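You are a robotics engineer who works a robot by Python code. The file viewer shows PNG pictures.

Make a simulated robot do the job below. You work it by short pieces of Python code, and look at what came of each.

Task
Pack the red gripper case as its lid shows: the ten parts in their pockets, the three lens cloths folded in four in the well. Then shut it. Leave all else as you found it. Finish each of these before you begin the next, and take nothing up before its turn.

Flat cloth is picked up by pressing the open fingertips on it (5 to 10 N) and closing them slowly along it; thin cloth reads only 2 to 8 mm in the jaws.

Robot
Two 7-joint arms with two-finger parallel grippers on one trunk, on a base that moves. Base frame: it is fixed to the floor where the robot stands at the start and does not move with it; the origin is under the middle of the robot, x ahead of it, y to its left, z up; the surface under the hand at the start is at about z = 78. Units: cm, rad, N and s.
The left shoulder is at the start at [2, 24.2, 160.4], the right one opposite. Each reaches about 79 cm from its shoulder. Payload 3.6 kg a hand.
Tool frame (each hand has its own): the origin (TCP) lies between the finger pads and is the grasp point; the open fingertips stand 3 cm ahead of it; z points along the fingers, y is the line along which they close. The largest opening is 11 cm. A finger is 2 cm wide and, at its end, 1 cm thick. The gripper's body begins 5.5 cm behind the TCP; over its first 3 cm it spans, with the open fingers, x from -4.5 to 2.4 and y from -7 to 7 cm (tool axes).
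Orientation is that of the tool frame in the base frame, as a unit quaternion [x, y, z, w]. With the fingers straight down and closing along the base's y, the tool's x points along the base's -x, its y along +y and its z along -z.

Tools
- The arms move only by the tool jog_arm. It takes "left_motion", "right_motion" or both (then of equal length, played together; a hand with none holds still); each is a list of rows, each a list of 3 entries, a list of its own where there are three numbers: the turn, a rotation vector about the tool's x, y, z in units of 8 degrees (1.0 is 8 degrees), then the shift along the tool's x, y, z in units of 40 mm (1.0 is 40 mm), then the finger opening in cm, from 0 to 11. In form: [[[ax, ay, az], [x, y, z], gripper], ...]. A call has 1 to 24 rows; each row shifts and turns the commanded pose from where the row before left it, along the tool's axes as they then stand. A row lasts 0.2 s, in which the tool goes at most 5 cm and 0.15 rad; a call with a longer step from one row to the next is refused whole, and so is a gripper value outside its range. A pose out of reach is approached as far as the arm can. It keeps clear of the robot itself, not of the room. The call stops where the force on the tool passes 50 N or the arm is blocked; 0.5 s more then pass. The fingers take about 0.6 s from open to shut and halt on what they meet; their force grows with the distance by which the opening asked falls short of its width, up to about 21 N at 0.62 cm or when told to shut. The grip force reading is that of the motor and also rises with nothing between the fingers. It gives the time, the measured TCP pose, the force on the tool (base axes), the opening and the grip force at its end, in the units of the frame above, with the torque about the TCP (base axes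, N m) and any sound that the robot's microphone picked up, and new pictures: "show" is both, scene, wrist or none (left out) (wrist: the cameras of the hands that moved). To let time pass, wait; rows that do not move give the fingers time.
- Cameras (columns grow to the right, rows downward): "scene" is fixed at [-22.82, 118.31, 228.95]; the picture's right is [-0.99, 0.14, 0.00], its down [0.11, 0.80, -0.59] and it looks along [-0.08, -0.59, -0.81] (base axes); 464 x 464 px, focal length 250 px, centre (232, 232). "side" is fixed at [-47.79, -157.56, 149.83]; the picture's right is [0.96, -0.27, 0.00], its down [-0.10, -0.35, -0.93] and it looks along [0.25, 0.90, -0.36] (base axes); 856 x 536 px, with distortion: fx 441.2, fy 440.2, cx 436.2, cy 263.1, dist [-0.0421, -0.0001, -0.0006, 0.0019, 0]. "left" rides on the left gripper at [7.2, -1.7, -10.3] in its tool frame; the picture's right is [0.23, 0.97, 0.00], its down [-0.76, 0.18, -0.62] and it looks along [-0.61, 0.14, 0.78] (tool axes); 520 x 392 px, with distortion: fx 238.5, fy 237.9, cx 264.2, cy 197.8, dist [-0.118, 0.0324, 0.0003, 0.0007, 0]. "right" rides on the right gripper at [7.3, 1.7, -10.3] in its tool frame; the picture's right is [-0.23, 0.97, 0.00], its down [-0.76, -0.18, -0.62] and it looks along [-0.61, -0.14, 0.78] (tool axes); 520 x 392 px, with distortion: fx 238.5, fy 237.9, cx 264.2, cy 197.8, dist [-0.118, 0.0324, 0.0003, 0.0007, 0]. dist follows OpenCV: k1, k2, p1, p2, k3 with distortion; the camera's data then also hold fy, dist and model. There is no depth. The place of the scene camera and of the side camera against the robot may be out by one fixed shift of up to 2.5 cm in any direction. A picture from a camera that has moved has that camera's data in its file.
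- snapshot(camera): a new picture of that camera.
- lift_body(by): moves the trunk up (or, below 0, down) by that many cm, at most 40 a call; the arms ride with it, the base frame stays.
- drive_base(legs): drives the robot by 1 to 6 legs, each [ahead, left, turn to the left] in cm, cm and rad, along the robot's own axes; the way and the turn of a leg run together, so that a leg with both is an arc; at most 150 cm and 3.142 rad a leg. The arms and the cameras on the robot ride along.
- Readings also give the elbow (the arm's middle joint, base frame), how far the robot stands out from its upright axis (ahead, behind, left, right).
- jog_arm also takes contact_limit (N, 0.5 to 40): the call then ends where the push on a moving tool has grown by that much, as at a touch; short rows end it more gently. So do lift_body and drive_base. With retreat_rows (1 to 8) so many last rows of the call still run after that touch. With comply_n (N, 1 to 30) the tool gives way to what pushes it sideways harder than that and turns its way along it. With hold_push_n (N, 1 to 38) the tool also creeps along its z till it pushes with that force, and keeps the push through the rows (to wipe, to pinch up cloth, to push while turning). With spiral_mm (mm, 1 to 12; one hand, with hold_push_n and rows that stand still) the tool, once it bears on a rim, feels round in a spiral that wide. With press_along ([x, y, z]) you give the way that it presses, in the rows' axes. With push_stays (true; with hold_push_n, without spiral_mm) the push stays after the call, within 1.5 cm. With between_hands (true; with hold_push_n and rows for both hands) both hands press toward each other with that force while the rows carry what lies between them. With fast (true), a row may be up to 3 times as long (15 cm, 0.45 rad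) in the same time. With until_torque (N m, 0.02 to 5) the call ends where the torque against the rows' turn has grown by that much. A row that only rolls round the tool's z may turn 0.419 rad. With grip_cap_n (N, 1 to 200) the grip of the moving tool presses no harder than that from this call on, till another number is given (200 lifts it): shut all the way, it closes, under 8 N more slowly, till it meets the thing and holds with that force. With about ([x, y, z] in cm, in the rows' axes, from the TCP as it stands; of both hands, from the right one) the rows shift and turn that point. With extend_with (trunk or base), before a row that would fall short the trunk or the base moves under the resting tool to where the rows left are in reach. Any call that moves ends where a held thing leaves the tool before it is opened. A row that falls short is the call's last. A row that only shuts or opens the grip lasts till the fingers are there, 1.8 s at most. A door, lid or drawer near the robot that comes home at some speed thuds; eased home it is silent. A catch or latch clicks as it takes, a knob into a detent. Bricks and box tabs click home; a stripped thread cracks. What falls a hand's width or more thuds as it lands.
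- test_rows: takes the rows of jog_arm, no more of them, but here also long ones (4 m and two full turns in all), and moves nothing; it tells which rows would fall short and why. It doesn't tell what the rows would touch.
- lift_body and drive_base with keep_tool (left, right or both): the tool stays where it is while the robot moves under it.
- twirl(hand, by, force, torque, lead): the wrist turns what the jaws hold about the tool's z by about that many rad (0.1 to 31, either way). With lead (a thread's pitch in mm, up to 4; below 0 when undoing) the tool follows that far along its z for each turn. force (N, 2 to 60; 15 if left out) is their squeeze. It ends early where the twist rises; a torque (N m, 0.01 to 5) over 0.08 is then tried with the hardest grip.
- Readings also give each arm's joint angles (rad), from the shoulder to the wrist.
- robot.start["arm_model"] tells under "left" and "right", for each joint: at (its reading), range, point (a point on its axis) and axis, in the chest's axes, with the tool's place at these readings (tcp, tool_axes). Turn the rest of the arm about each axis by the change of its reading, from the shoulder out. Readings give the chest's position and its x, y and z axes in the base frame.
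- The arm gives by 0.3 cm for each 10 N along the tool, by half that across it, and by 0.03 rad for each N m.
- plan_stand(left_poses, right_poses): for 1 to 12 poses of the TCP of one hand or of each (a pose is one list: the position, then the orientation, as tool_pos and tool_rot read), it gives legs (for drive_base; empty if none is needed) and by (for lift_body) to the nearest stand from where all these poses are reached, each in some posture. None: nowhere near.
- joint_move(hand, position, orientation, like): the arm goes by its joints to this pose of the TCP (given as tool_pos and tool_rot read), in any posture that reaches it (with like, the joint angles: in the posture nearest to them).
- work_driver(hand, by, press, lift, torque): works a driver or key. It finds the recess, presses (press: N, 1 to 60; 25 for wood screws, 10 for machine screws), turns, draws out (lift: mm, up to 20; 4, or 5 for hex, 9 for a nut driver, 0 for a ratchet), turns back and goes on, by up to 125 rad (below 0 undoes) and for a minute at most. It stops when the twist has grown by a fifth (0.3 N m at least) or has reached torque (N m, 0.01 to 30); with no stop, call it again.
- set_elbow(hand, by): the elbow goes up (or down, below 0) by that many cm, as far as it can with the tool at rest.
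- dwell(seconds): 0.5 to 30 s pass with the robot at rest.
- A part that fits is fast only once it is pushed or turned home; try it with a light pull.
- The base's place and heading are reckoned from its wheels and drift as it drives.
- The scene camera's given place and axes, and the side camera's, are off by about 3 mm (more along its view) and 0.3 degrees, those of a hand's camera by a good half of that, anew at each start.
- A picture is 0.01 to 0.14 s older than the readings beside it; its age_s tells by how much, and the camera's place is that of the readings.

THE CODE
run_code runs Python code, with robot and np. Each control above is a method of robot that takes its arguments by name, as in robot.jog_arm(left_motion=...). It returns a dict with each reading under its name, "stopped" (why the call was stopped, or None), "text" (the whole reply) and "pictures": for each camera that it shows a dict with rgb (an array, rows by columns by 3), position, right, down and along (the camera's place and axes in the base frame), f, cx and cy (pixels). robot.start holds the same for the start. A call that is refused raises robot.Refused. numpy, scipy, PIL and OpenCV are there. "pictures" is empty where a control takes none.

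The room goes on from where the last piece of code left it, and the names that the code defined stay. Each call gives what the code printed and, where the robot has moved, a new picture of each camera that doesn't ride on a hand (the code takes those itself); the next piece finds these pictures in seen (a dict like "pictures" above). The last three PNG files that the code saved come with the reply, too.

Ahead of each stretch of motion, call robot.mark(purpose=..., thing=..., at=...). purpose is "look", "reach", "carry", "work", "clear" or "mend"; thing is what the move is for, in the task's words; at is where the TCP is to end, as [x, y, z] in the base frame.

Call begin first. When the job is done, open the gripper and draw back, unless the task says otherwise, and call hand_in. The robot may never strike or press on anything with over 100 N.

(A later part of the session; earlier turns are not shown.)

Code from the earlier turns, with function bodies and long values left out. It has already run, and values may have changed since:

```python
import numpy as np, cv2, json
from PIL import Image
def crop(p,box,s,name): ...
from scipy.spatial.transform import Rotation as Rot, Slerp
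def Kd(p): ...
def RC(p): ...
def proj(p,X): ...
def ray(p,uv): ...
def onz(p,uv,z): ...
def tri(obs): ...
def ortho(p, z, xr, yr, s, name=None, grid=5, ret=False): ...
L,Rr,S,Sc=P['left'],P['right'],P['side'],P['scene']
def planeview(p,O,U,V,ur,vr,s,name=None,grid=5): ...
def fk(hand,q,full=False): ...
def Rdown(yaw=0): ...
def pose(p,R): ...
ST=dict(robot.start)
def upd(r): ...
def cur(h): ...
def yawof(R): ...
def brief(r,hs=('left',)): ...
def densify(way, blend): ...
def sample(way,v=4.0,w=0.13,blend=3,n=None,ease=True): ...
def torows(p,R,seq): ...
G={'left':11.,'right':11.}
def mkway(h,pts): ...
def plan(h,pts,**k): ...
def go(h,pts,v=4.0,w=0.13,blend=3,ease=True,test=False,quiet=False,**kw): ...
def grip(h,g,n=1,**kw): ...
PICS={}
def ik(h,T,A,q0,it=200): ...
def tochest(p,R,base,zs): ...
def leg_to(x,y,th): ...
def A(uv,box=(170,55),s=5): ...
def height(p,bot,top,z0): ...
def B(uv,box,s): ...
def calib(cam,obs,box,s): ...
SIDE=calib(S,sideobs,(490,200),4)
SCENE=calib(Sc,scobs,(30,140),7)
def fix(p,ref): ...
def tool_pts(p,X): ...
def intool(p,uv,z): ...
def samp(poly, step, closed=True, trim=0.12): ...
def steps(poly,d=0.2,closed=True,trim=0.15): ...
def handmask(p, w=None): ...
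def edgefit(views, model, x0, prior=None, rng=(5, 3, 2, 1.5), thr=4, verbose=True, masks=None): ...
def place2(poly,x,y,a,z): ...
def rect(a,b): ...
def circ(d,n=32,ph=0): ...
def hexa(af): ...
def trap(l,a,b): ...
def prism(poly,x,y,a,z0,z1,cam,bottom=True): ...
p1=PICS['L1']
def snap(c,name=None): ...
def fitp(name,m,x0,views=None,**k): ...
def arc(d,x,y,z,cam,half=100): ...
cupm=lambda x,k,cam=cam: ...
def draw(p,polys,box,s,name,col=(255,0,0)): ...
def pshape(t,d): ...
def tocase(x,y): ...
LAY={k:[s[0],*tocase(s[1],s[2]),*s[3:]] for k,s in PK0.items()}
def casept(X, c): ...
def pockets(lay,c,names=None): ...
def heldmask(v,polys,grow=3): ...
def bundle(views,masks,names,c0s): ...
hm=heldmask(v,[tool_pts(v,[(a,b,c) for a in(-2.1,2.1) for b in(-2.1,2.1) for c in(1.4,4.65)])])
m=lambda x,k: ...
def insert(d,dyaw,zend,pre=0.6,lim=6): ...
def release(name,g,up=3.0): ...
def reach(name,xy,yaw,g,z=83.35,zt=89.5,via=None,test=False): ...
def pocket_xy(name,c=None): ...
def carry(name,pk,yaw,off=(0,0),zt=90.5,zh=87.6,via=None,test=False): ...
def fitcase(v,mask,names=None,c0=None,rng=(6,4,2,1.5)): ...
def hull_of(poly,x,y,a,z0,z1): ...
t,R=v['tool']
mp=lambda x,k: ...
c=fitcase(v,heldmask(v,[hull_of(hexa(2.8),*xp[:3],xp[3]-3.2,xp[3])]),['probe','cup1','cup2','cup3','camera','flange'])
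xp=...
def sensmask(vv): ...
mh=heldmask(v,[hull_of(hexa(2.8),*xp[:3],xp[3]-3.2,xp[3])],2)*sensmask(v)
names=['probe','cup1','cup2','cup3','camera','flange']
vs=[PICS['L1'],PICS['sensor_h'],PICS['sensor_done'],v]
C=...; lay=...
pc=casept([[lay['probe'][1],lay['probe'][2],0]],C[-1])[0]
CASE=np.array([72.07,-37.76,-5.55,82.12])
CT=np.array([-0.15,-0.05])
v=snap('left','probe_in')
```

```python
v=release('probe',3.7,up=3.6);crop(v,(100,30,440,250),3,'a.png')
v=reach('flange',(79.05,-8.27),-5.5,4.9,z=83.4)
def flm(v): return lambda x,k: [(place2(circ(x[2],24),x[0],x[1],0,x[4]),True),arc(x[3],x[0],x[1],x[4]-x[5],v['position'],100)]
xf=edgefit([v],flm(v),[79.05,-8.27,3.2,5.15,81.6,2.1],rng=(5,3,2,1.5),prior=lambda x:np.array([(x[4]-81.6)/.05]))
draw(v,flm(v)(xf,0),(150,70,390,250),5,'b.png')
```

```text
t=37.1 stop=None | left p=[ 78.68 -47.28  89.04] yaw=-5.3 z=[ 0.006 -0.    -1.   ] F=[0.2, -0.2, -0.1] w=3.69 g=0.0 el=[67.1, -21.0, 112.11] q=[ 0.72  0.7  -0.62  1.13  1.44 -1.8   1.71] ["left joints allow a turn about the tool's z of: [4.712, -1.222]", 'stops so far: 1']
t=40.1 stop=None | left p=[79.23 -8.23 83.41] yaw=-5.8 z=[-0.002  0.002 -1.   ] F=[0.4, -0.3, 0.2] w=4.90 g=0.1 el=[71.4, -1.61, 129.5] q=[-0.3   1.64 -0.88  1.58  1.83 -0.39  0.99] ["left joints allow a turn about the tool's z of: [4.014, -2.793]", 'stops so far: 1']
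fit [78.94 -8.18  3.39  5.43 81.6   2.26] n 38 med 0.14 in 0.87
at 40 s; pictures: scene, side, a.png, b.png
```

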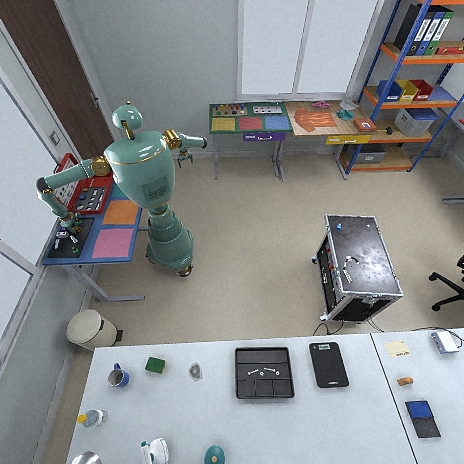

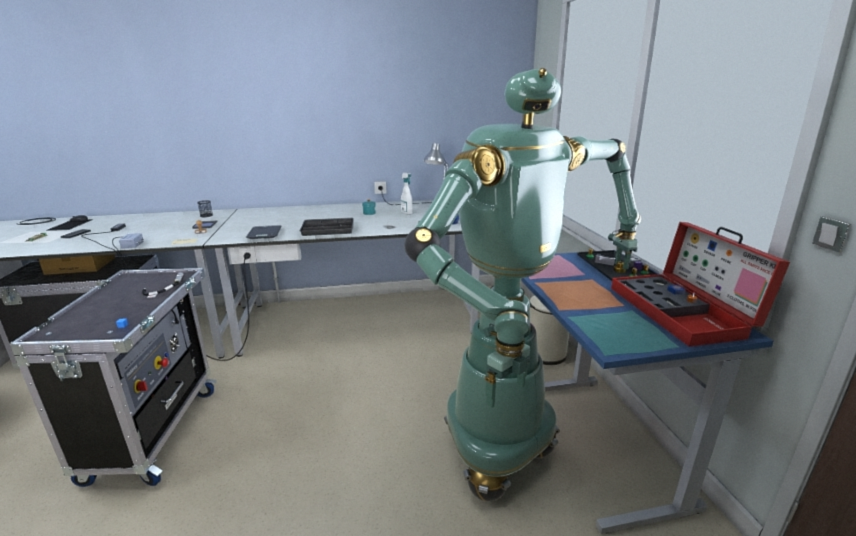

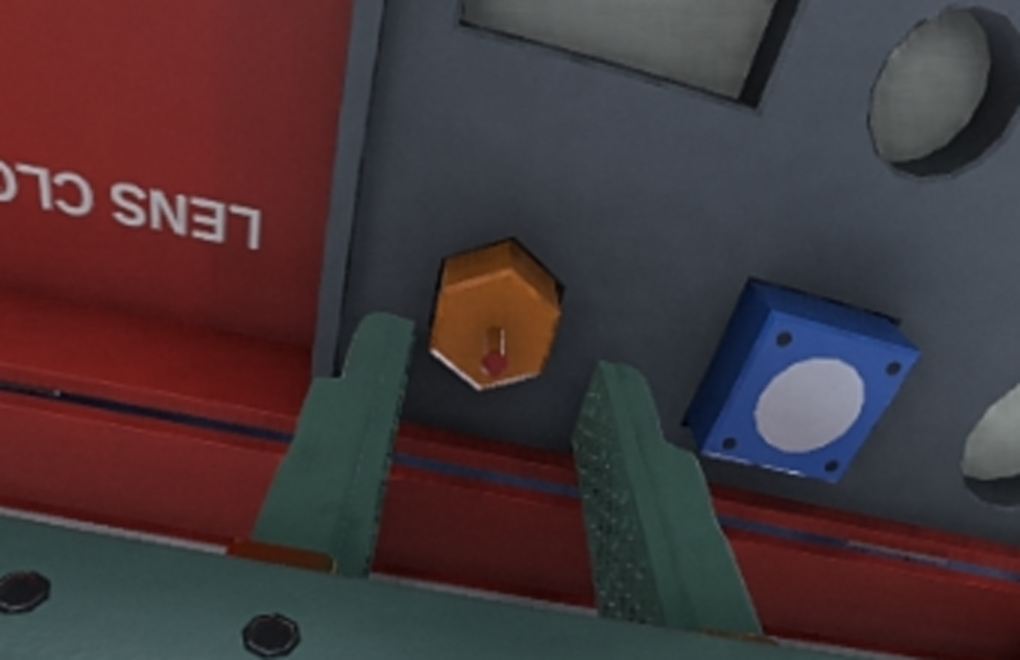

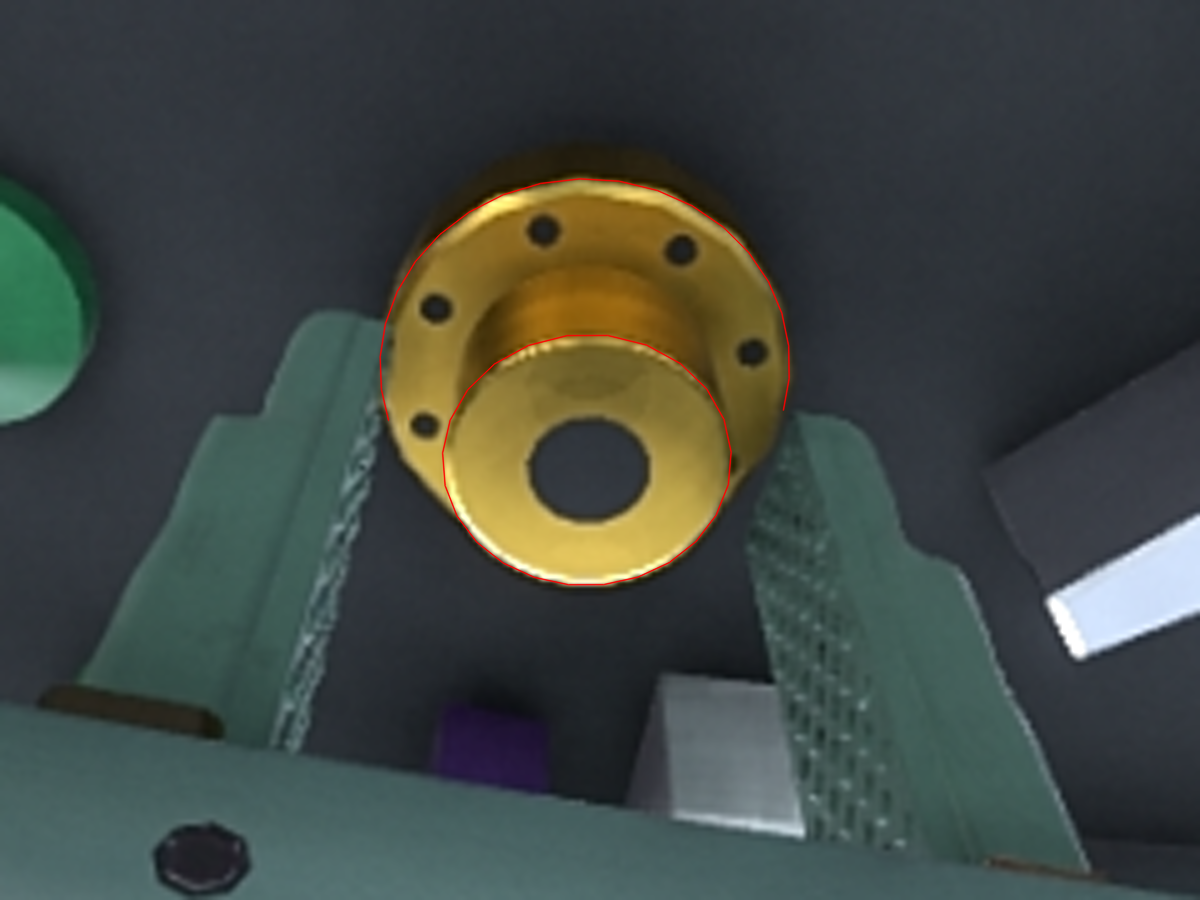

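```python
def flm(v): return lambda x,k: [(place2(circ(x[2],24),x[0],x[1],0,x[4]),True),arc(x[3],x[0],x[1],x[4]-x[5],v['position'],100),arc(x[3],x[0],x[1],x[4]-x[6],v['position'],50)]
xf=edgefit([v],flm(v),[78.7,-8.18,3.25,5.2,82.1,2.2,3.5],rng=(3,2,1.5),thr=2,prior=lambda x:np.array([(x[3]-5.17)/.005]))
draw(v,flm(v)(xf,0),(150,70,390,250),5,'b.png')
def shiftgrip(d,g,dyaw=0):
    t,R=cur('left');R2=Rot.from_euler('z',dyaw,degrees=True).as_matrix()@R;a=t+np.array(d,float)
    r=upd(robot.jog_arm(left_motion=torows(t,R,[(a,R2,G['left']),(a,R2,G['left']),(a,R2,g)])));G['left']=g;brief(r)
t,R=cur('left')
shiftgrip([xf[0]-t[0],xf[1]-t[1],0.05],2.3)
v=snap('left','flange_g1');t,R=v['tool']
xf=edgefit([v],flm(v),xf,rng=(3,2,1.5),thr=2,prior=lambda x:np.r_[(x[3]-5.17)/.005,(x[5:]-xf[5:])/.02])
off=R.T@(np.array([xf[0],xf[1],xf[4]])-t);print(off)
v=carry('flange','flange',-5.5,off,zh=87.7)
t,R=v['tool'];q=t+R@off
xf=edgefit([v],flm(v),[q[0],q[1],xf[2],xf[3],q[2],xf[5],xf[6]],rng=(3,2,1.5),thr=2,prior=lambda x:np.r_[(x[2:4]-xf[2:4])/.005,(x[5:]-xf[5:])/.02,(x[4]-q[2])/.05])
mk=heldmask(v,[hull_of(circ(5.2),xf[0],xf[1],0,xf[4]-xf[6],xf[4]-xf[5]),hull_of(circ(3.2),xf[0],xf[1],0,xf[4]-xf[6],xf[4])],2)
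c=fitcase(v,mk,['cup1','cup2','cup3','camera','flange'],rng=(4,2,1.5))
print('pocket',pocket_xy('flange',c),'d',pocket_xy('flange',c)[:2]-xf[:2],'pred',q)
draw(v,flm(v)(xf,0)+pockets(LAY,c),(0,0,420,260),3.3,'a.png')
```

```text
fit [78.61 -8.23  3.23  5.17 82.17  2.16  3.67] n 58 med 0.19 in 0.93
t=41.3 stop=None | left p=[78.57 -8.27 83.5 ] yaw=-5.7 z=[-0.004  0.004 -1.   ] F=[-0.2, 0.2, 0.1] w=3.12 g=17.0 el=[71.5, -1.7, 129.79] q=[-0.31  1.65 -0.88  1.61  1.77 -0.37  1.04] ["left joints allow a turn about the tool's z of: [4.014, -1.92]", 'stops so far: 1']
fit [78.6  -8.27  3.24  5.17 82.16  2.16  3.67] n 47 med 0.15 in 0.98
[-0.03586077 -0.00688527  1.34433869]
t=43.8 stop=None | left p=[ 80.15 -29.95  87.76] yaw=-5.7 z=[ 0.002 -0.006 -1.   ] F=[0.2, 0.0, -1.3] w=3.12 g=17.2 el=[68.8, -4.7, 115.8] q=[ 0.1   1.11 -0.33  1.55  1.55 -1.54  1.59] ["left joints allow a turn about the tool's z of: [4.538, -1.396]", 'stops so far: 1']
fit [ 80.19 -30.     3.24   5.17  86.42   2.16   3.67] n 46 med 0.25 in 0.89
fit [ 7.202e+01 -3.768e+01 -5.540e+00  8.213e+01 -1.400e-01 -5.000e-02] n 57 med 0.13 in 0.91
pocket [ 80.15581616 -29.9129679   82.11802049] d [-0.03748708  0.08348432] pred [ 80.18727548 -29.9686194   86.41581111]
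at 44 s; pictures: scene, side, b.png, a.png
```

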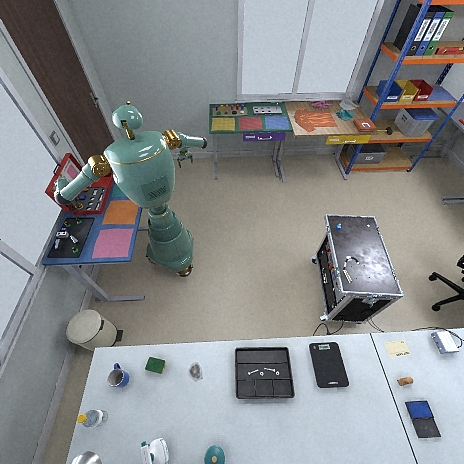

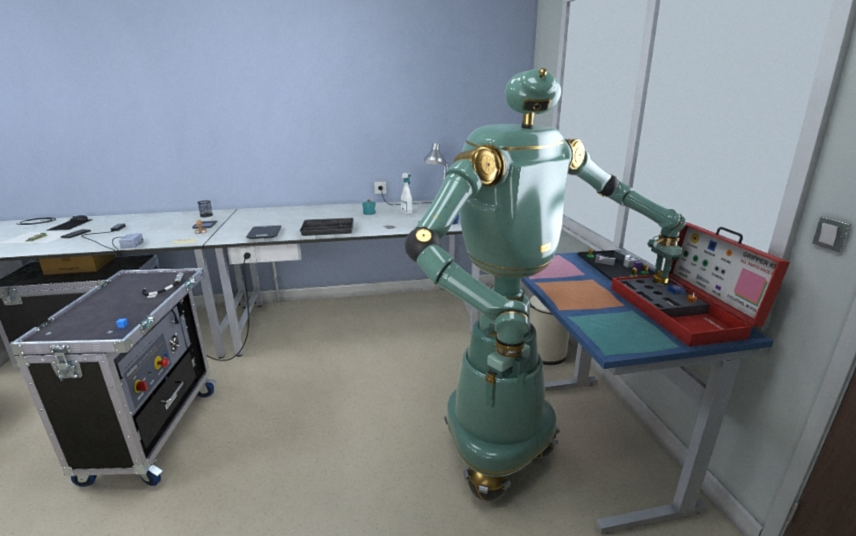

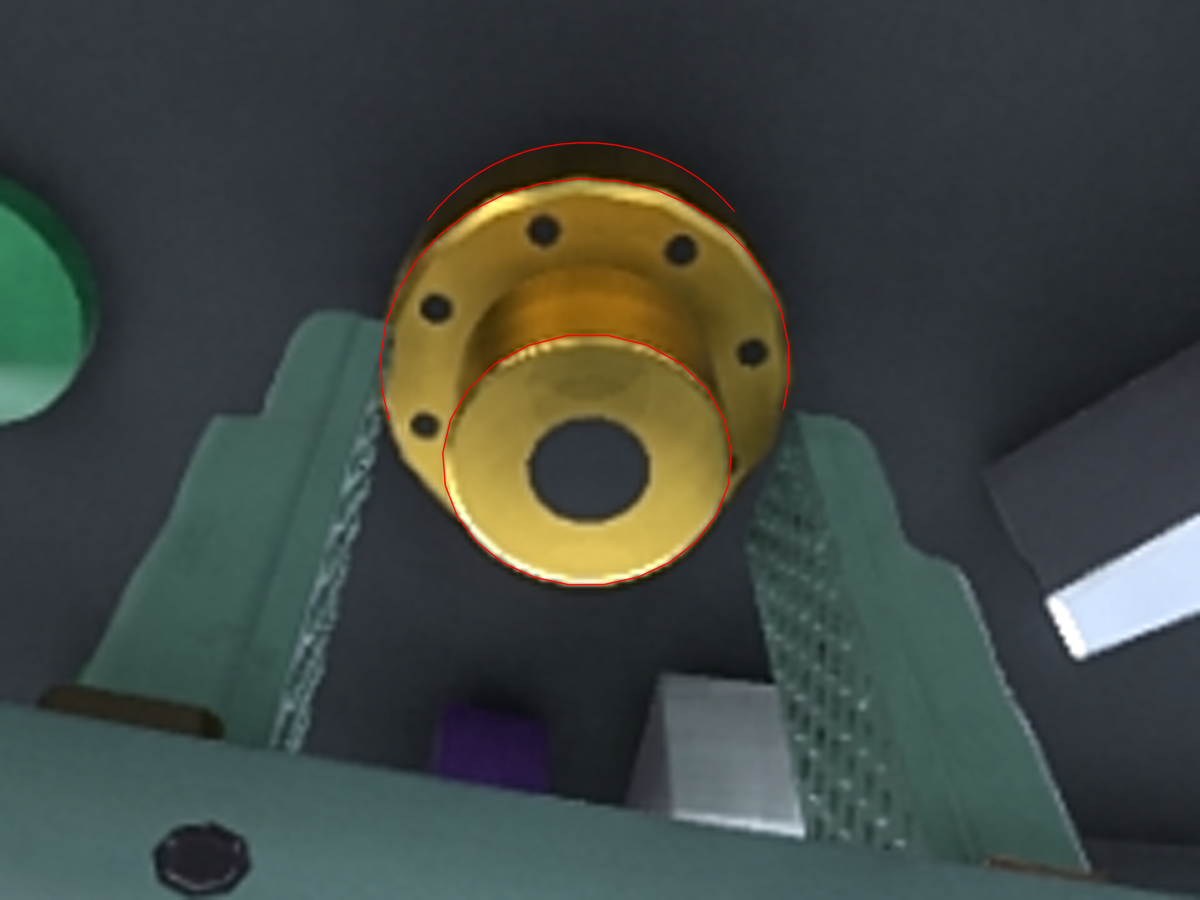

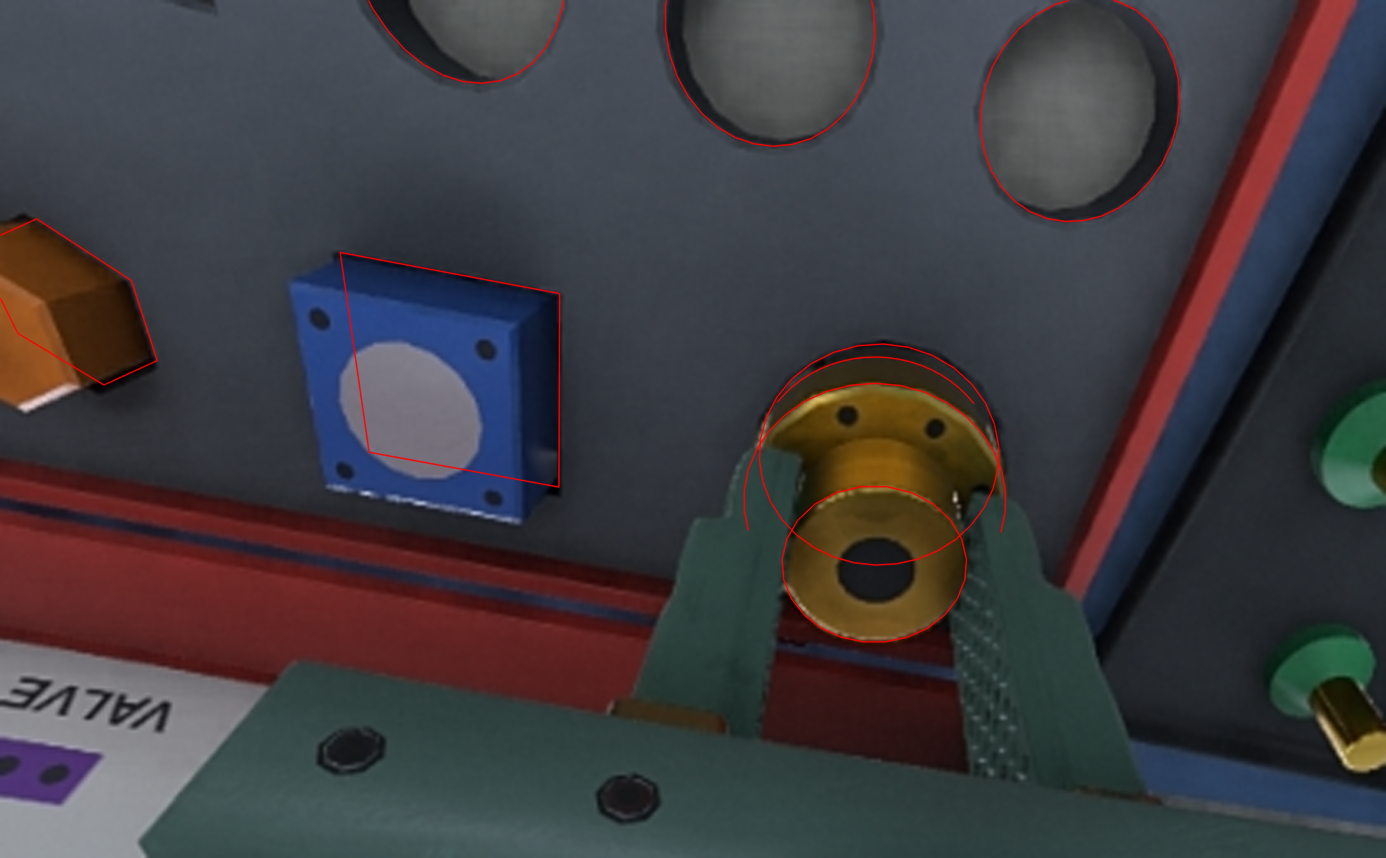

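```python
r=insert((-0.04,0.1),0,85.45,pre=0.3)
v=snap('left','flange_in');crop(v,(100,30,440,250),4,'a.png')
# refit the cups with the close views
vv=PICS['flange_h']
def cupmod(v): return lambda x,k: [(place2(circ(x[2],16),x[0],x[1],0,x[4]),True),arc(x[3],x[0],x[1],x[5],v[k]['position'],110)]
for n,c0 in(('cupL',(76.1,10.1)),('cupM',(79.1,-16.8)),('cupB',(86.8,-14.7))):
    x=edgefit([p1],cupmod([p1]),[*c0,1.65,3.4,82.5,79.0],rng=(2,1.5),prior=lambda x:np.array([(x[5]-79.3)/.01]))
crop(PICS['sensor_h'],(430,120,520,270),7,'b.png')
```

```text
t=45.8 stop=stopped in row 6 (left hand): the force on the tool changed by as much as was asked; the commanded pose now lies on the row's line, as far along as the tool got | left p=[ 80.19 -29.86  85.66] yaw=-5.7 z=[ 0.002 -0.006 -1.   ] F=[0.2, 0.0, -1.2] w=3.12 g=17.2 el=[68.21, -5.18, 114.51] q=[ 0.11  1.06 -0.35  1.49  1.5  -1.5   1.55] ["left joints allow a turn about the tool's z of: [4.538, -1.396]", 'stops so far: 1', "stopped in row 6 (left hand): the force on the tool changed by as much as was asked; the commanded pose now lies on the row's line, as far along as the tool got"]
fit [75.95  9.76  1.67  3.4  82.66 79.3 ] n 36 med 0.09 in 1.0
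fit [ 78.88 -16.77   1.62   3.41  82.77  79.3 ] n 36 med 0.07 in 1.0
fit [ 86.57 -14.72   1.64   3.4   82.7   79.3 ] n 36 med 0.11 in 1.0
at 46 s; pictures: scene, side, a.png, b.png
```

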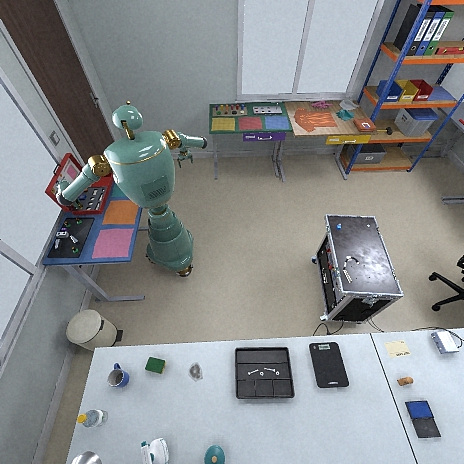

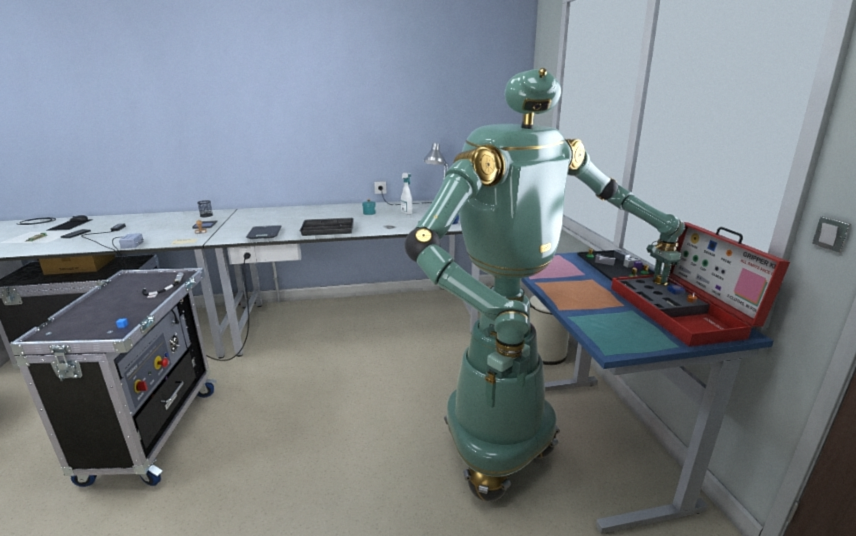

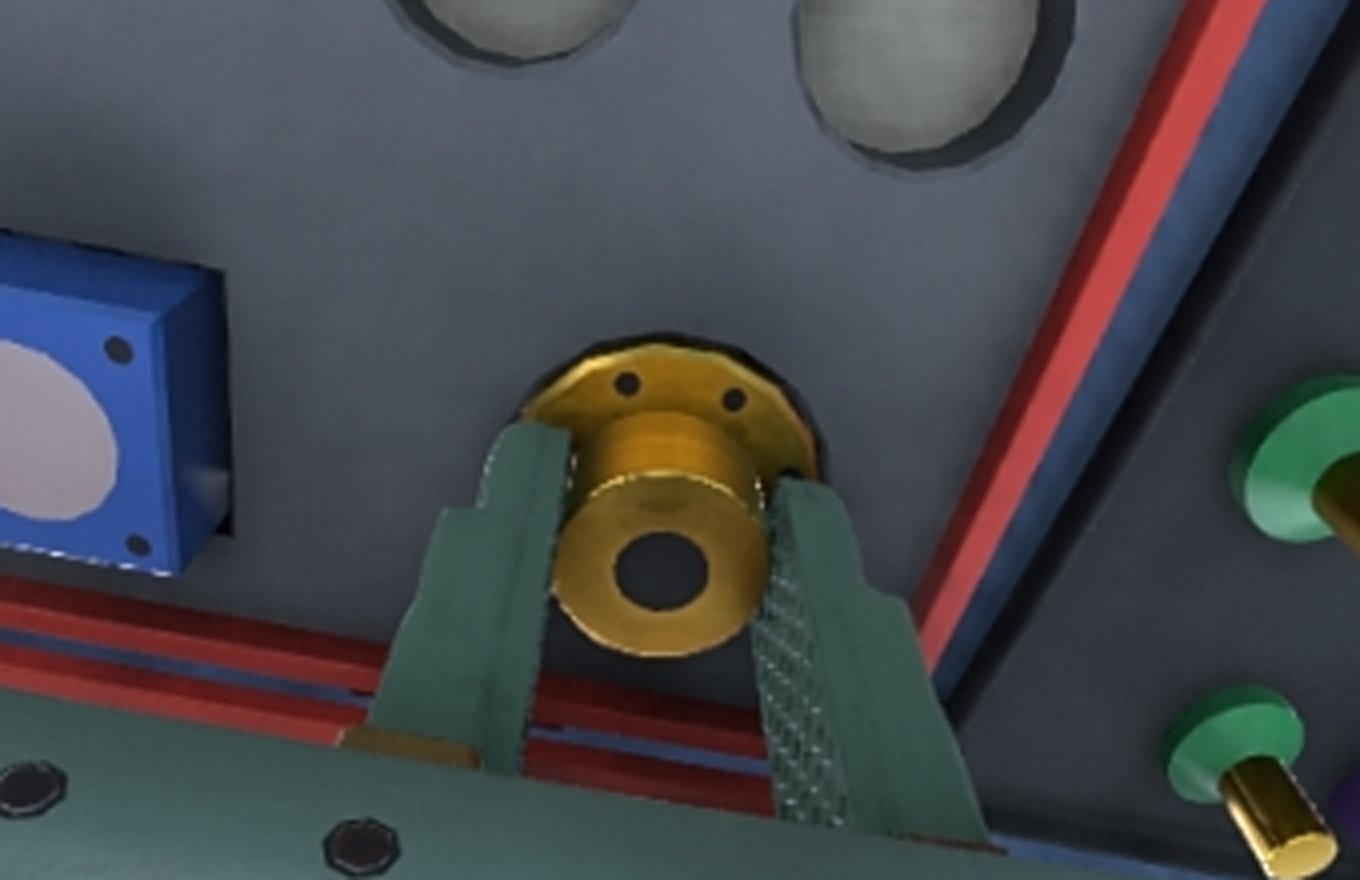

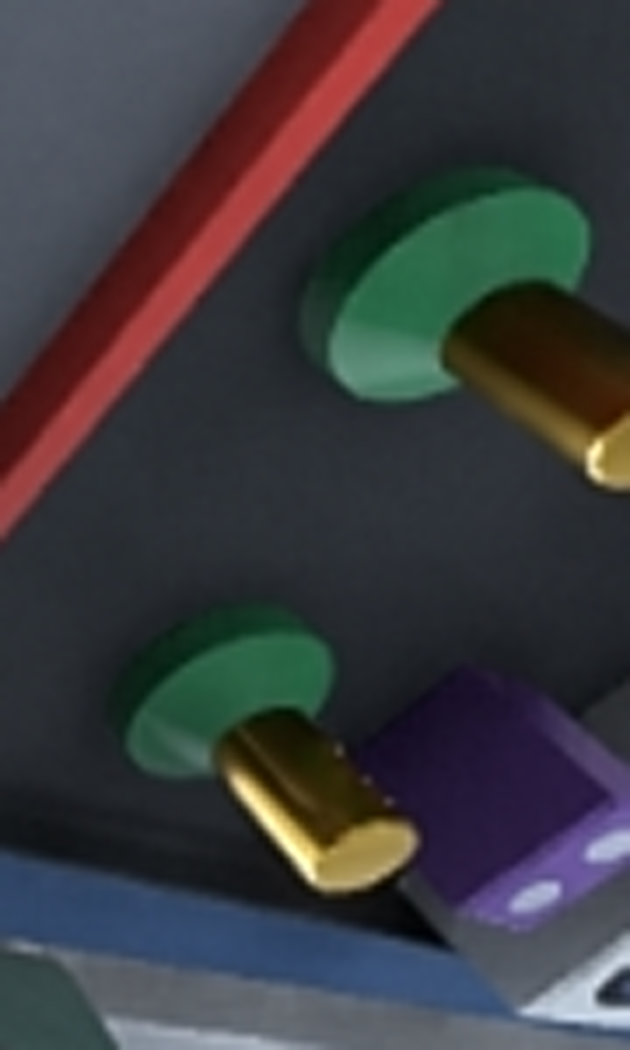

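```python
def w2c(X):
    a=np.radians(CASE[2]);Rm=Rot.from_euler('z',a).as_matrix();return (np.asarray(X,float)-[CASE[0],CASE[1],0])@Rm
def c2w(X):
    a=np.radians(CASE[2]);Rm=Rot.from_euler('z',a).as_matrix();return np.asarray(X,float)@Rm.T+[CASE[0],CASE[1],0]
print('rim FL outer',w2c(tri([(PICS['L1'],B((875,105),(0,0),5)),(PICS['L2'],B((352,56),(0,0),2.6))])[0]))
print('bottom FL',w2c(onz(PICS['L2'],[B((408,38),(0,0),2.6)],78.1)))
print(height(PICS['L2'],B((408,38),(0,0),2.6),B((352,56),(0,0),2.6),78.1))
for n,q in dict(a=(160,95),b=(228,98),c=(950,408),d=(1040,416)).items():
    pass
a=np.radians(CASE[2]);U=np.array([np.cos(a),np.sin(a),0]);V=np.array([-np.sin(a),np.cos(a),0]);O=np.array([CASE[0],CASE[1],0])
o1=planeview(PICS['sensor_h'],O+[0,0,82.9],-V,U,(-20,18),(-2,22),30,grid=2)
o2=planeview(PICS['L2'],O+[0,0,82.9],-V,U,(-20,18),(-13,3),30,grid=2)
Image.fromarray(np.r_[o1,o2]).save('a.png')
planeview(fix(S,SIDE),O-30.3*V,U,(0,0,1),(-14,26),(74,112),26,'b.png',grid=2);
planeview(fix(Sc,SCENE),O+14*V,U,(0,0,1),(-14,26),(74,112),26,'c.png',grid=2);
```

```text
rim FL outer [-9.54793658 13.5097758  81.80437132]
bottom FL [[-10.16467492  13.73974553  78.1       ]]
(array([ 63.28, -23.1 ,  78.1 ]), array([ 63.75, -23.  ,  82.68]))
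at 46 s; pictures: a.png, b.png, c.png
```

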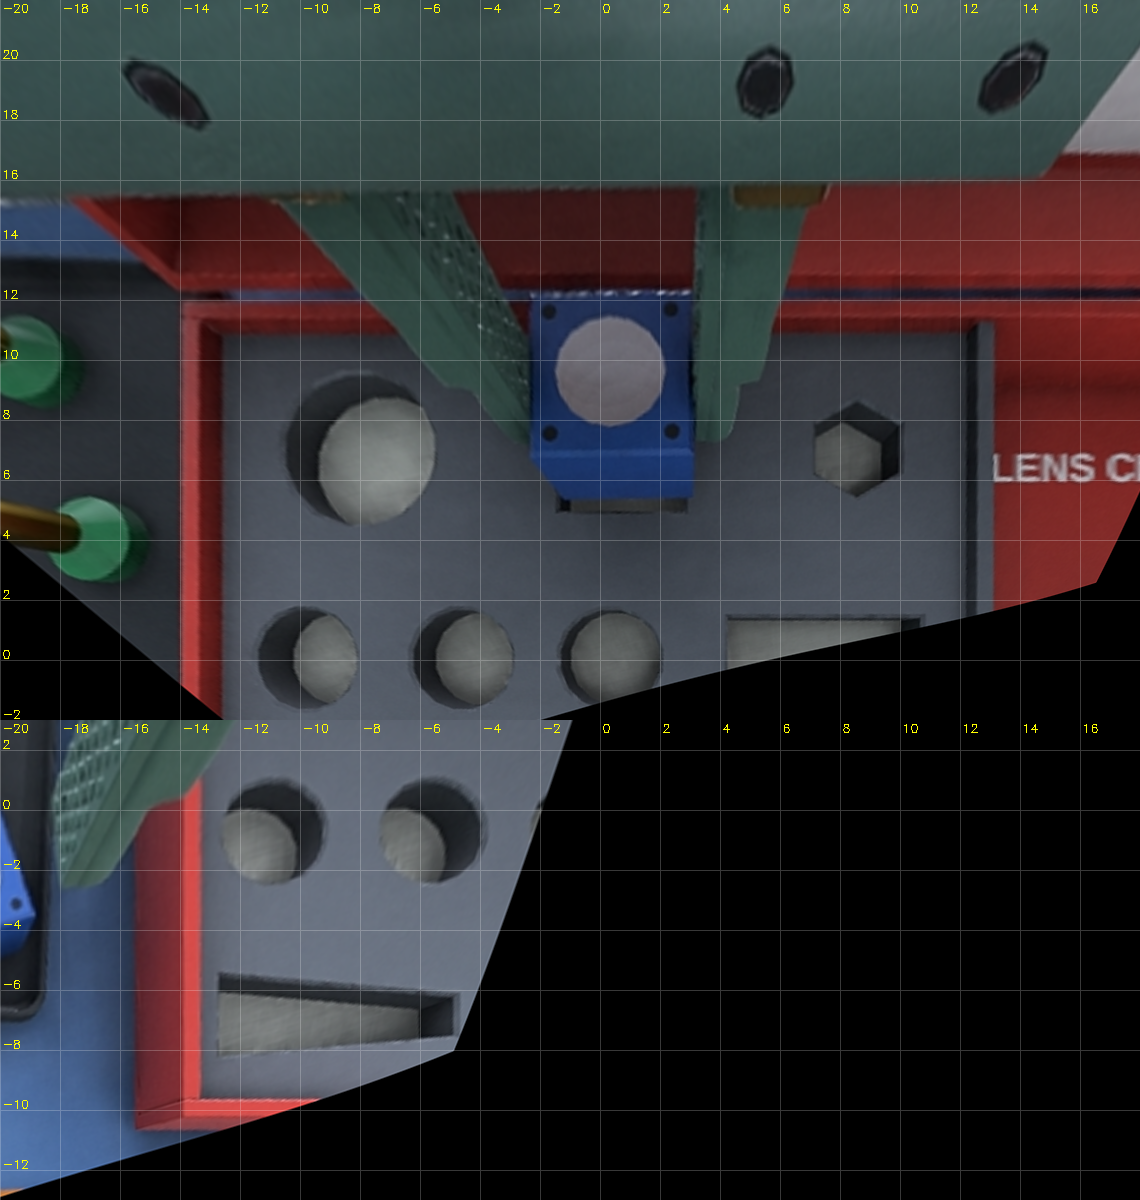

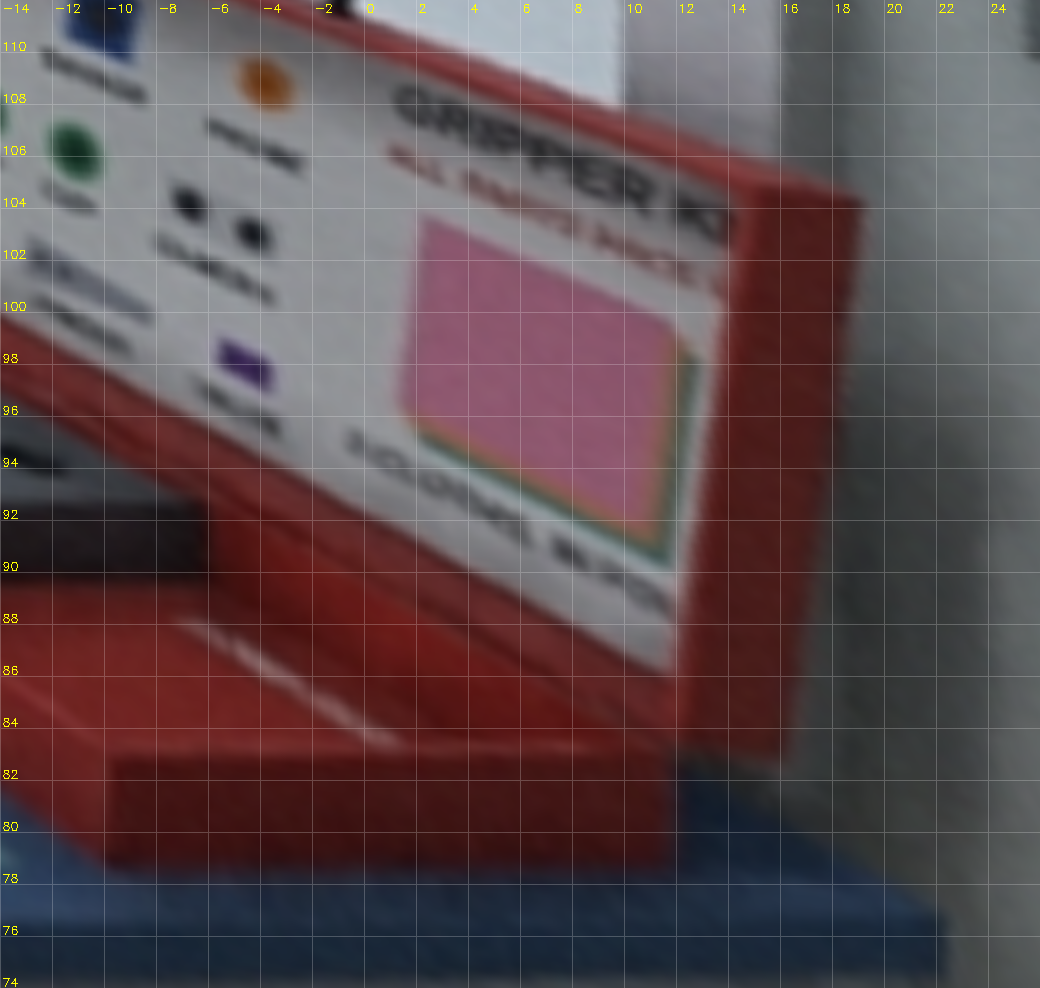

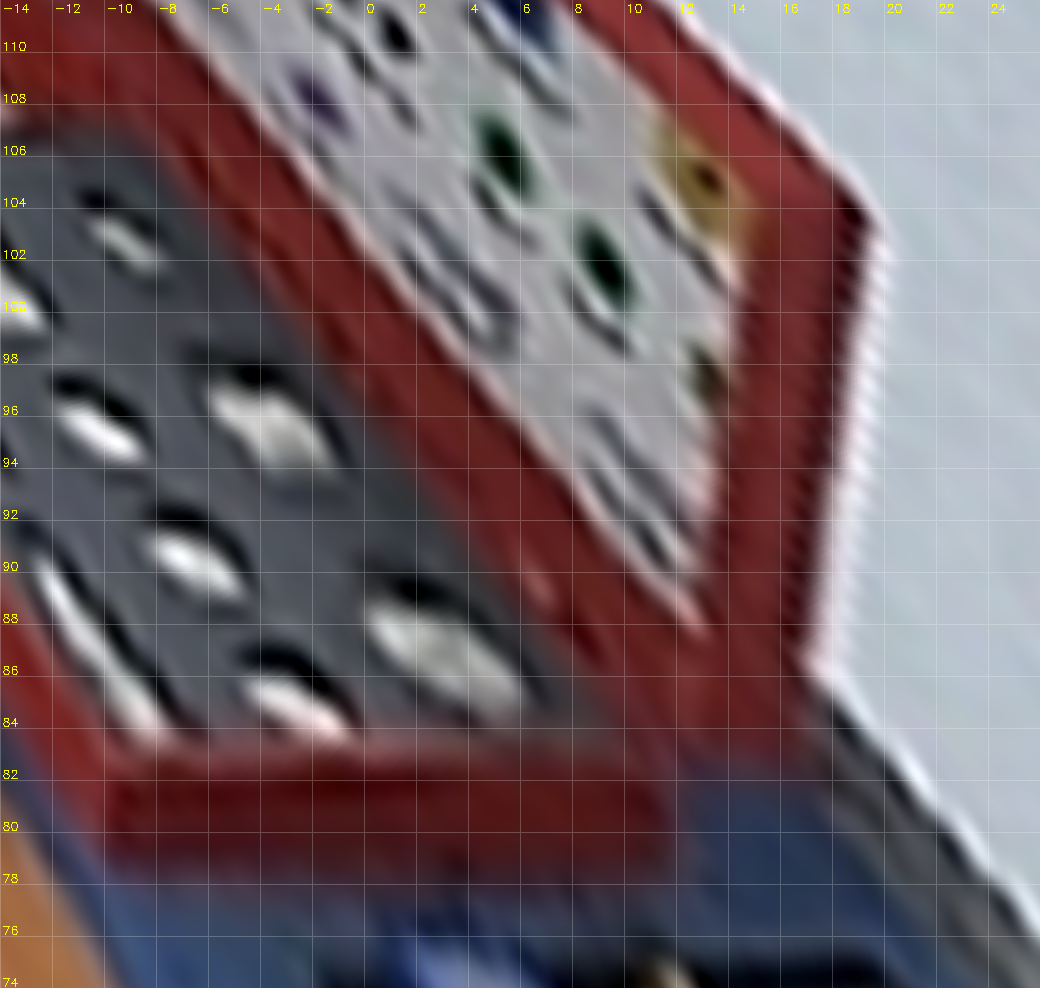

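```python
def handpts(g):
    P_=[(x,y,z) for x in np.linspace(-4.5,2.6,6) for y in np.linspace(-7.2,7.2,11) for z in(-5.5,-8.5,-11.5)]
    P_+=[(7.8+2.3*a,b*2.3+s,-11+2*c) for a in(-1,1) for b in(-1,1) for c in(-1,1) for s in(-1.7,1.7)]
    P_+=[(4.8*np.cos(t),4.8*np.sin(t),z) for t in np.arange(12)*np.pi/6 for z in(-14,-19,-24)]
    P_+=[(x,s*(g/2+th),z) for x in(-1,1) for s in(1,-1) for th,z in((0,3),(1,3),(1.7,.7),(2.3,-5))]
    return np.array(P_)
def boxdist(X,lo,hi): 
    d=np.maximum(np.maximum(lo-X,X-hi),0);return np.linalg.norm(d,axis=1)
LIDA=97.6
def clearance(p,R,g):
    X=w2c(p+handpts(g)@R.T);a=np.radians(LIDA)
    d=X-[12.1,0,83.2];al=-d[:,0]*np.cos(a)+d[:,2]*np.sin(a);nn=d[:,0]*np.sin(a)+d[:,2]*np.cos(a)
    lid=boxdist(np.c_[al,X[:,1],nn],np.array([0,-30.4,0]),np.array([22.2,14,4.2])).min()
    return lid,(23-X[:,0]).min()
def chk(h,pts,**k):
    s=sample(mkway(h,pts),**{'v':1,'w':.04,'blend':2.2,**k});c=np.array([clearance(*q) for q in s]);i=c.argmin(0)
    print('lid %.1f at %s wall %.1f'%(c[i[0],0],np.round(s[i[0]][0],1),c[i[1],1]))
vv=PICS['sensor_h']
mv=lambda x,k: prism(rect(x[3],x[4]),x[0],x[1],x[2],78.5,x[5],p1['position'])
xv=edgefit([p1],mv,[87.3,-9.15,-8,3.0,1.85,81.6],rng=(2,1.5))
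pts=[((79.8,-28,89.8),),((80,-17,89.8),-20),((87.3,-9.1,89.5),-100.5,4.7),((87.3,-9.1,83.4),)]
chk('left',pts,blend=[2,4,2]);go('left',pts,blend=[2,4,2],test=True)
```

```text
fit [ 87.35  -9.21 -10.5    3.09   1.84  81.49] n 62 med 0.14 in 0.97
lid 1.4 at [ 80.2 -29.7  86. ] wall 3.2
18 rows: every row is in reach
at 46 s; pictures: scene, side
```

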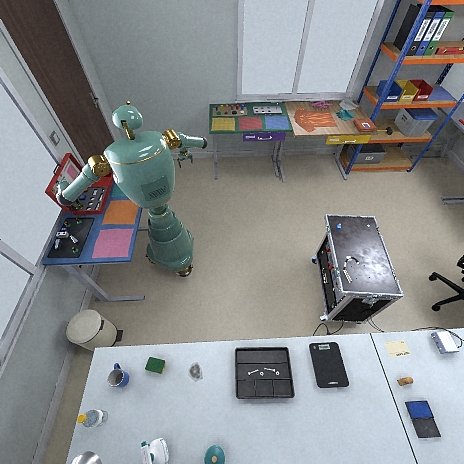

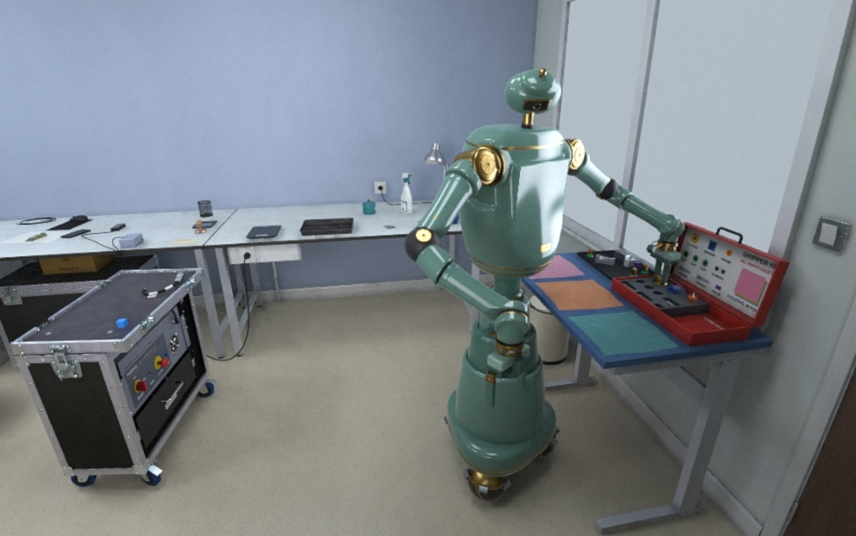

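```python
v=release('flange',4.1,up=3.0);crop(v,(100,30,440,250),3,'a.png')
pts=[((79.6,-27.5,89.8),),((80,-17,89.8),-20),((87.3,-9.1,89.5),-100.5,4.7),((87.3,-9.1,83.4),)]
robot.mark(purpose='reach',thing='valve',at=[87.3,-9.1,83.4])
go('left',pts,blend=[2,4,2]);v=snap('left','valve_g0')
mv=lambda x,k: prism(rect(3.05,x[3]),x[0],x[1],x[2],x[4]-x[5],x[4],v['position'])
xv=edgefit([v],mv,[87.3,-9.15,-10.5,1.84,81.6,3.1],rng=(6,4,2,1.5),thr=3)
draw(v,mv(xv,0),(150,70,390,250),5,'b.png')
```

```text
t=47.1 stop=None | left p=[ 80.13 -29.84  88.61] yaw=-5.7 z=[ 0.002 -0.006 -1.   ] F=[0.0, -0.1, -0.2] w=4.10 g=0.0 el=[69.11, -4.41, 116.5] q=[ 0.09  1.14 -0.33  1.57  1.57 -1.54  1.61] ["left joints allow a turn about the tool's z of: [4.538, -1.396]", 'stops so far: 1']
t=51.0 stop=None | left p=[87.27 -9.17 83.41] yaw=-100.3 z=[-0.008  0.004 -1.   ] F=[0.1, -0.2, 0.2] w=4.71 g=0.0 el=[70.79, -1.42, 124.88] q=[-0.06  1.47 -0.85  1.19  2.13 -0.76 -0.96] ["left joints allow a turn about the tool's z of: [2.094, -4.014]", 'stops so far: 1']
fit [87.34 -9.12 -9.77  1.9  81.1   3.21] n 63 med 0.11 in 1.0
at 51 s; pictures: scene, side, a.png, b.png
```

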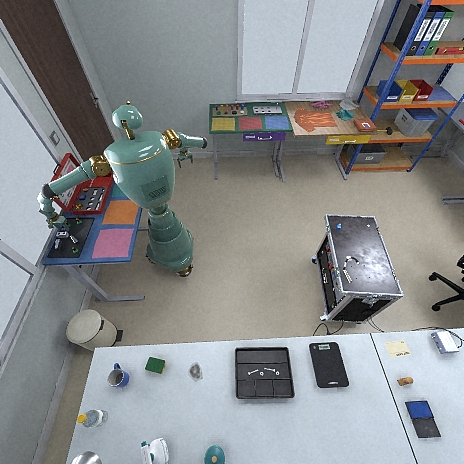

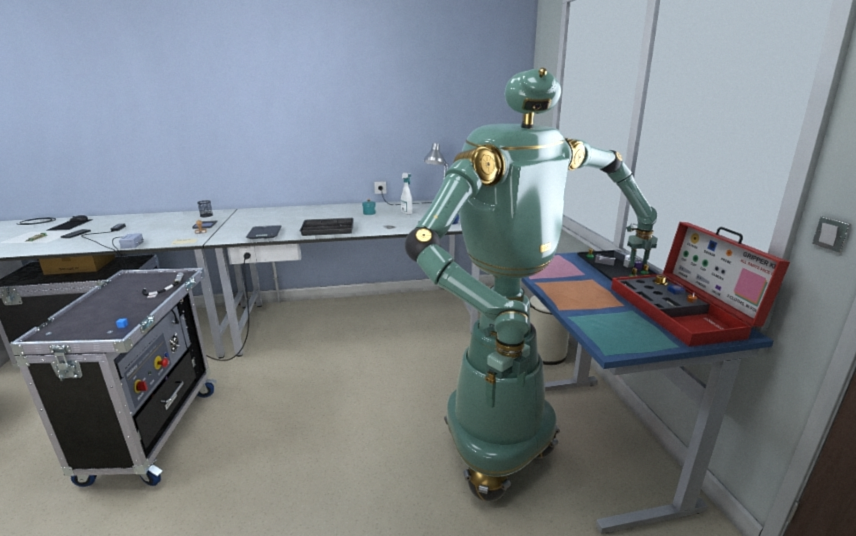

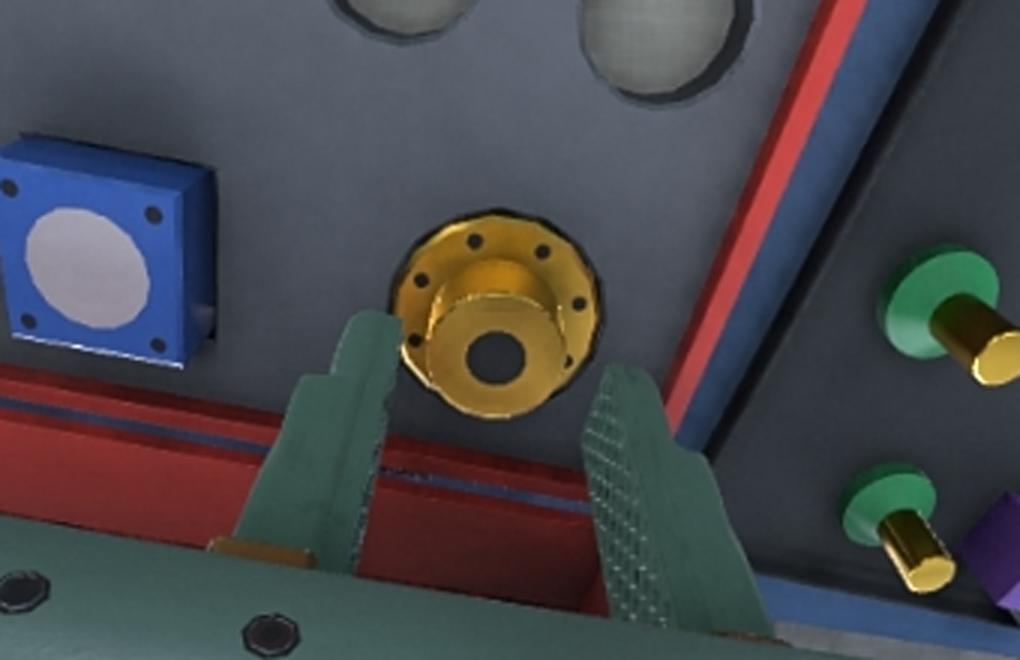

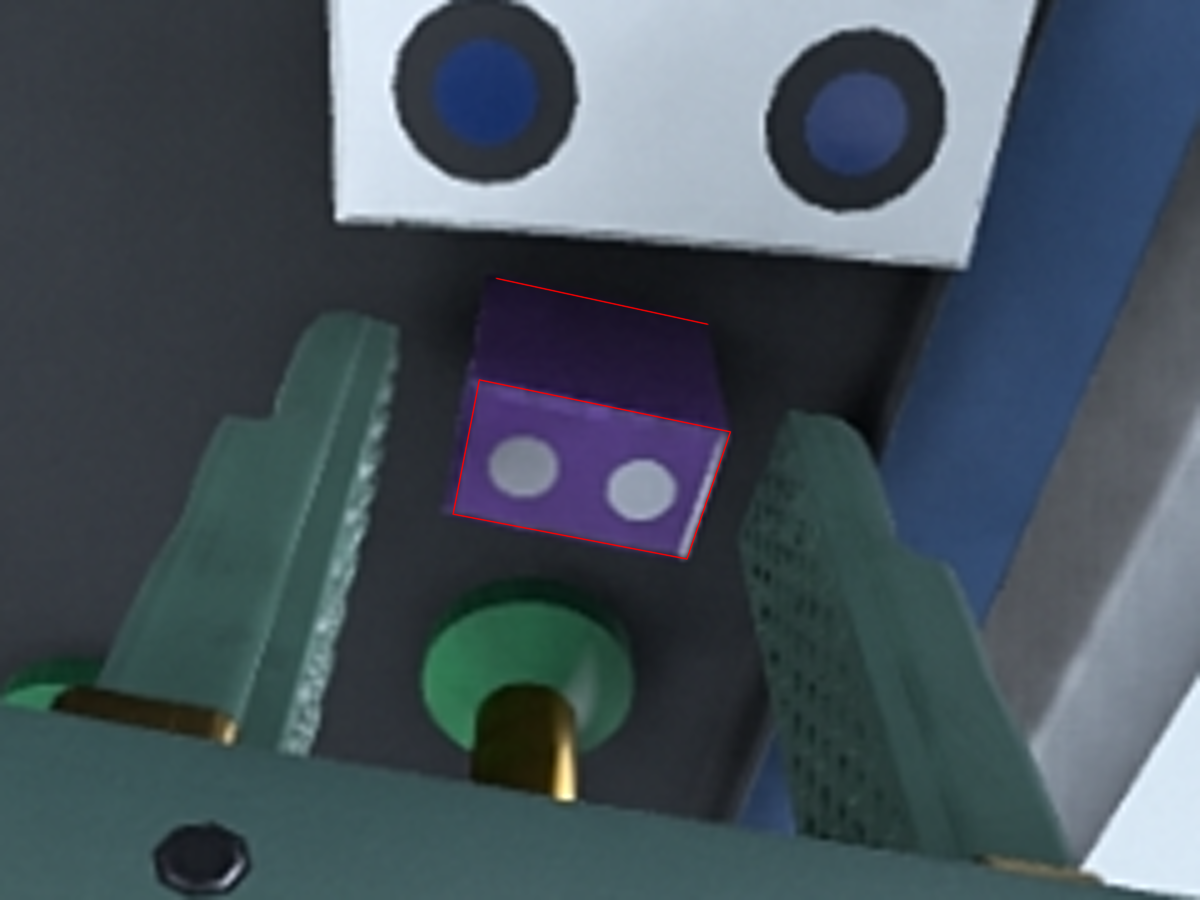

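```python
r=grip('left',2.2)
v=snap('left','valve_g1');t,R=v['tool']
def toolprism(v,poly,x,bottom=True):
    # x: tx,ty,angle,ztop,height in the tool frame (angle about tool z)
    t,R=v['tool'];cam=R.T@(v['position']-t)
    T=place2(poly,x[0],x[1],x[2],x[3]);Bt=place2(poly,x[0],x[1],x[2],x[3]+x[4]);out=[(tool_pts(v,T),True)];n=len(T)
    for i in range(n):
        e=T[(i+1)%n]-T[i];nr=np.array([e[1],-e[0],0])/np.linalg.norm(e)
        if bottom and nr@(cam-T[i])>1.5: out.append((tool_pts(v,np.array([Bt[i],Bt[(i+1)%n]])),False))
    return out
ONES=[np.ones((392,520))]
Lv=ST['left_width']+0.08
xv=edgefit([v],lambda x,k:toolprism(v,rect(x[5],Lv),x),[0.3,0,0,1.8,3.15,1.8],rng=(3,2,1.5),thr=3,masks=ONES,prior=lambda x:np.array([(x[3]-1.8)/.05,x[2]/.5]))
draw(v,toolprism(v,rect(xv[5],Lv),xv),(215,105,325,205),10,'a.png');crop(v,(215,105,325,205),10,'b.png')
# the camera part, seen well from here
vv=PICS['valve_g0'];mc=lambda x,k: prism(rect(x[3],x[4]),x[0],x[1],x[2],78.5,x[5],vv['position'],False)
xc=edgefit([vv],mc,[87.8,-4.9,-1.7,6.6,2.8,81.7],rng=(6,4,2,1.5),prior=lambda x:np.array([(x[3]-6.6)/.005]))
draw(vv,mc(xc,0),(0,0,520,260),2.6,'c.png')
```

```text
t=51.5 stop=None | left p=[87.2  -9.06 83.49] yaw=-100.3 z=[-0.007  0.005 -1.   ] F=[-0.6, 0.0, 0.8] w=2.93 g=15.6 el=[70.88, -1.39, 124.99] q=[-0.06  1.47 -0.85  1.19  2.13 -0.75 -0.97] ["left joints allow a turn about the tool's z of: [2.094, -4.014]", 'stops so far: 1']
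fit [ 0.32 -0.01 -0.06  1.81  3.06  1.83] n 62 med 0.19 in 0.9
fit [87.86 -4.89 -2.6   6.6   3.37 81.7 ] n 45 med 0.35 in 0.78
at 52 s; pictures: scene, side, a.png, b.png, c.png
```

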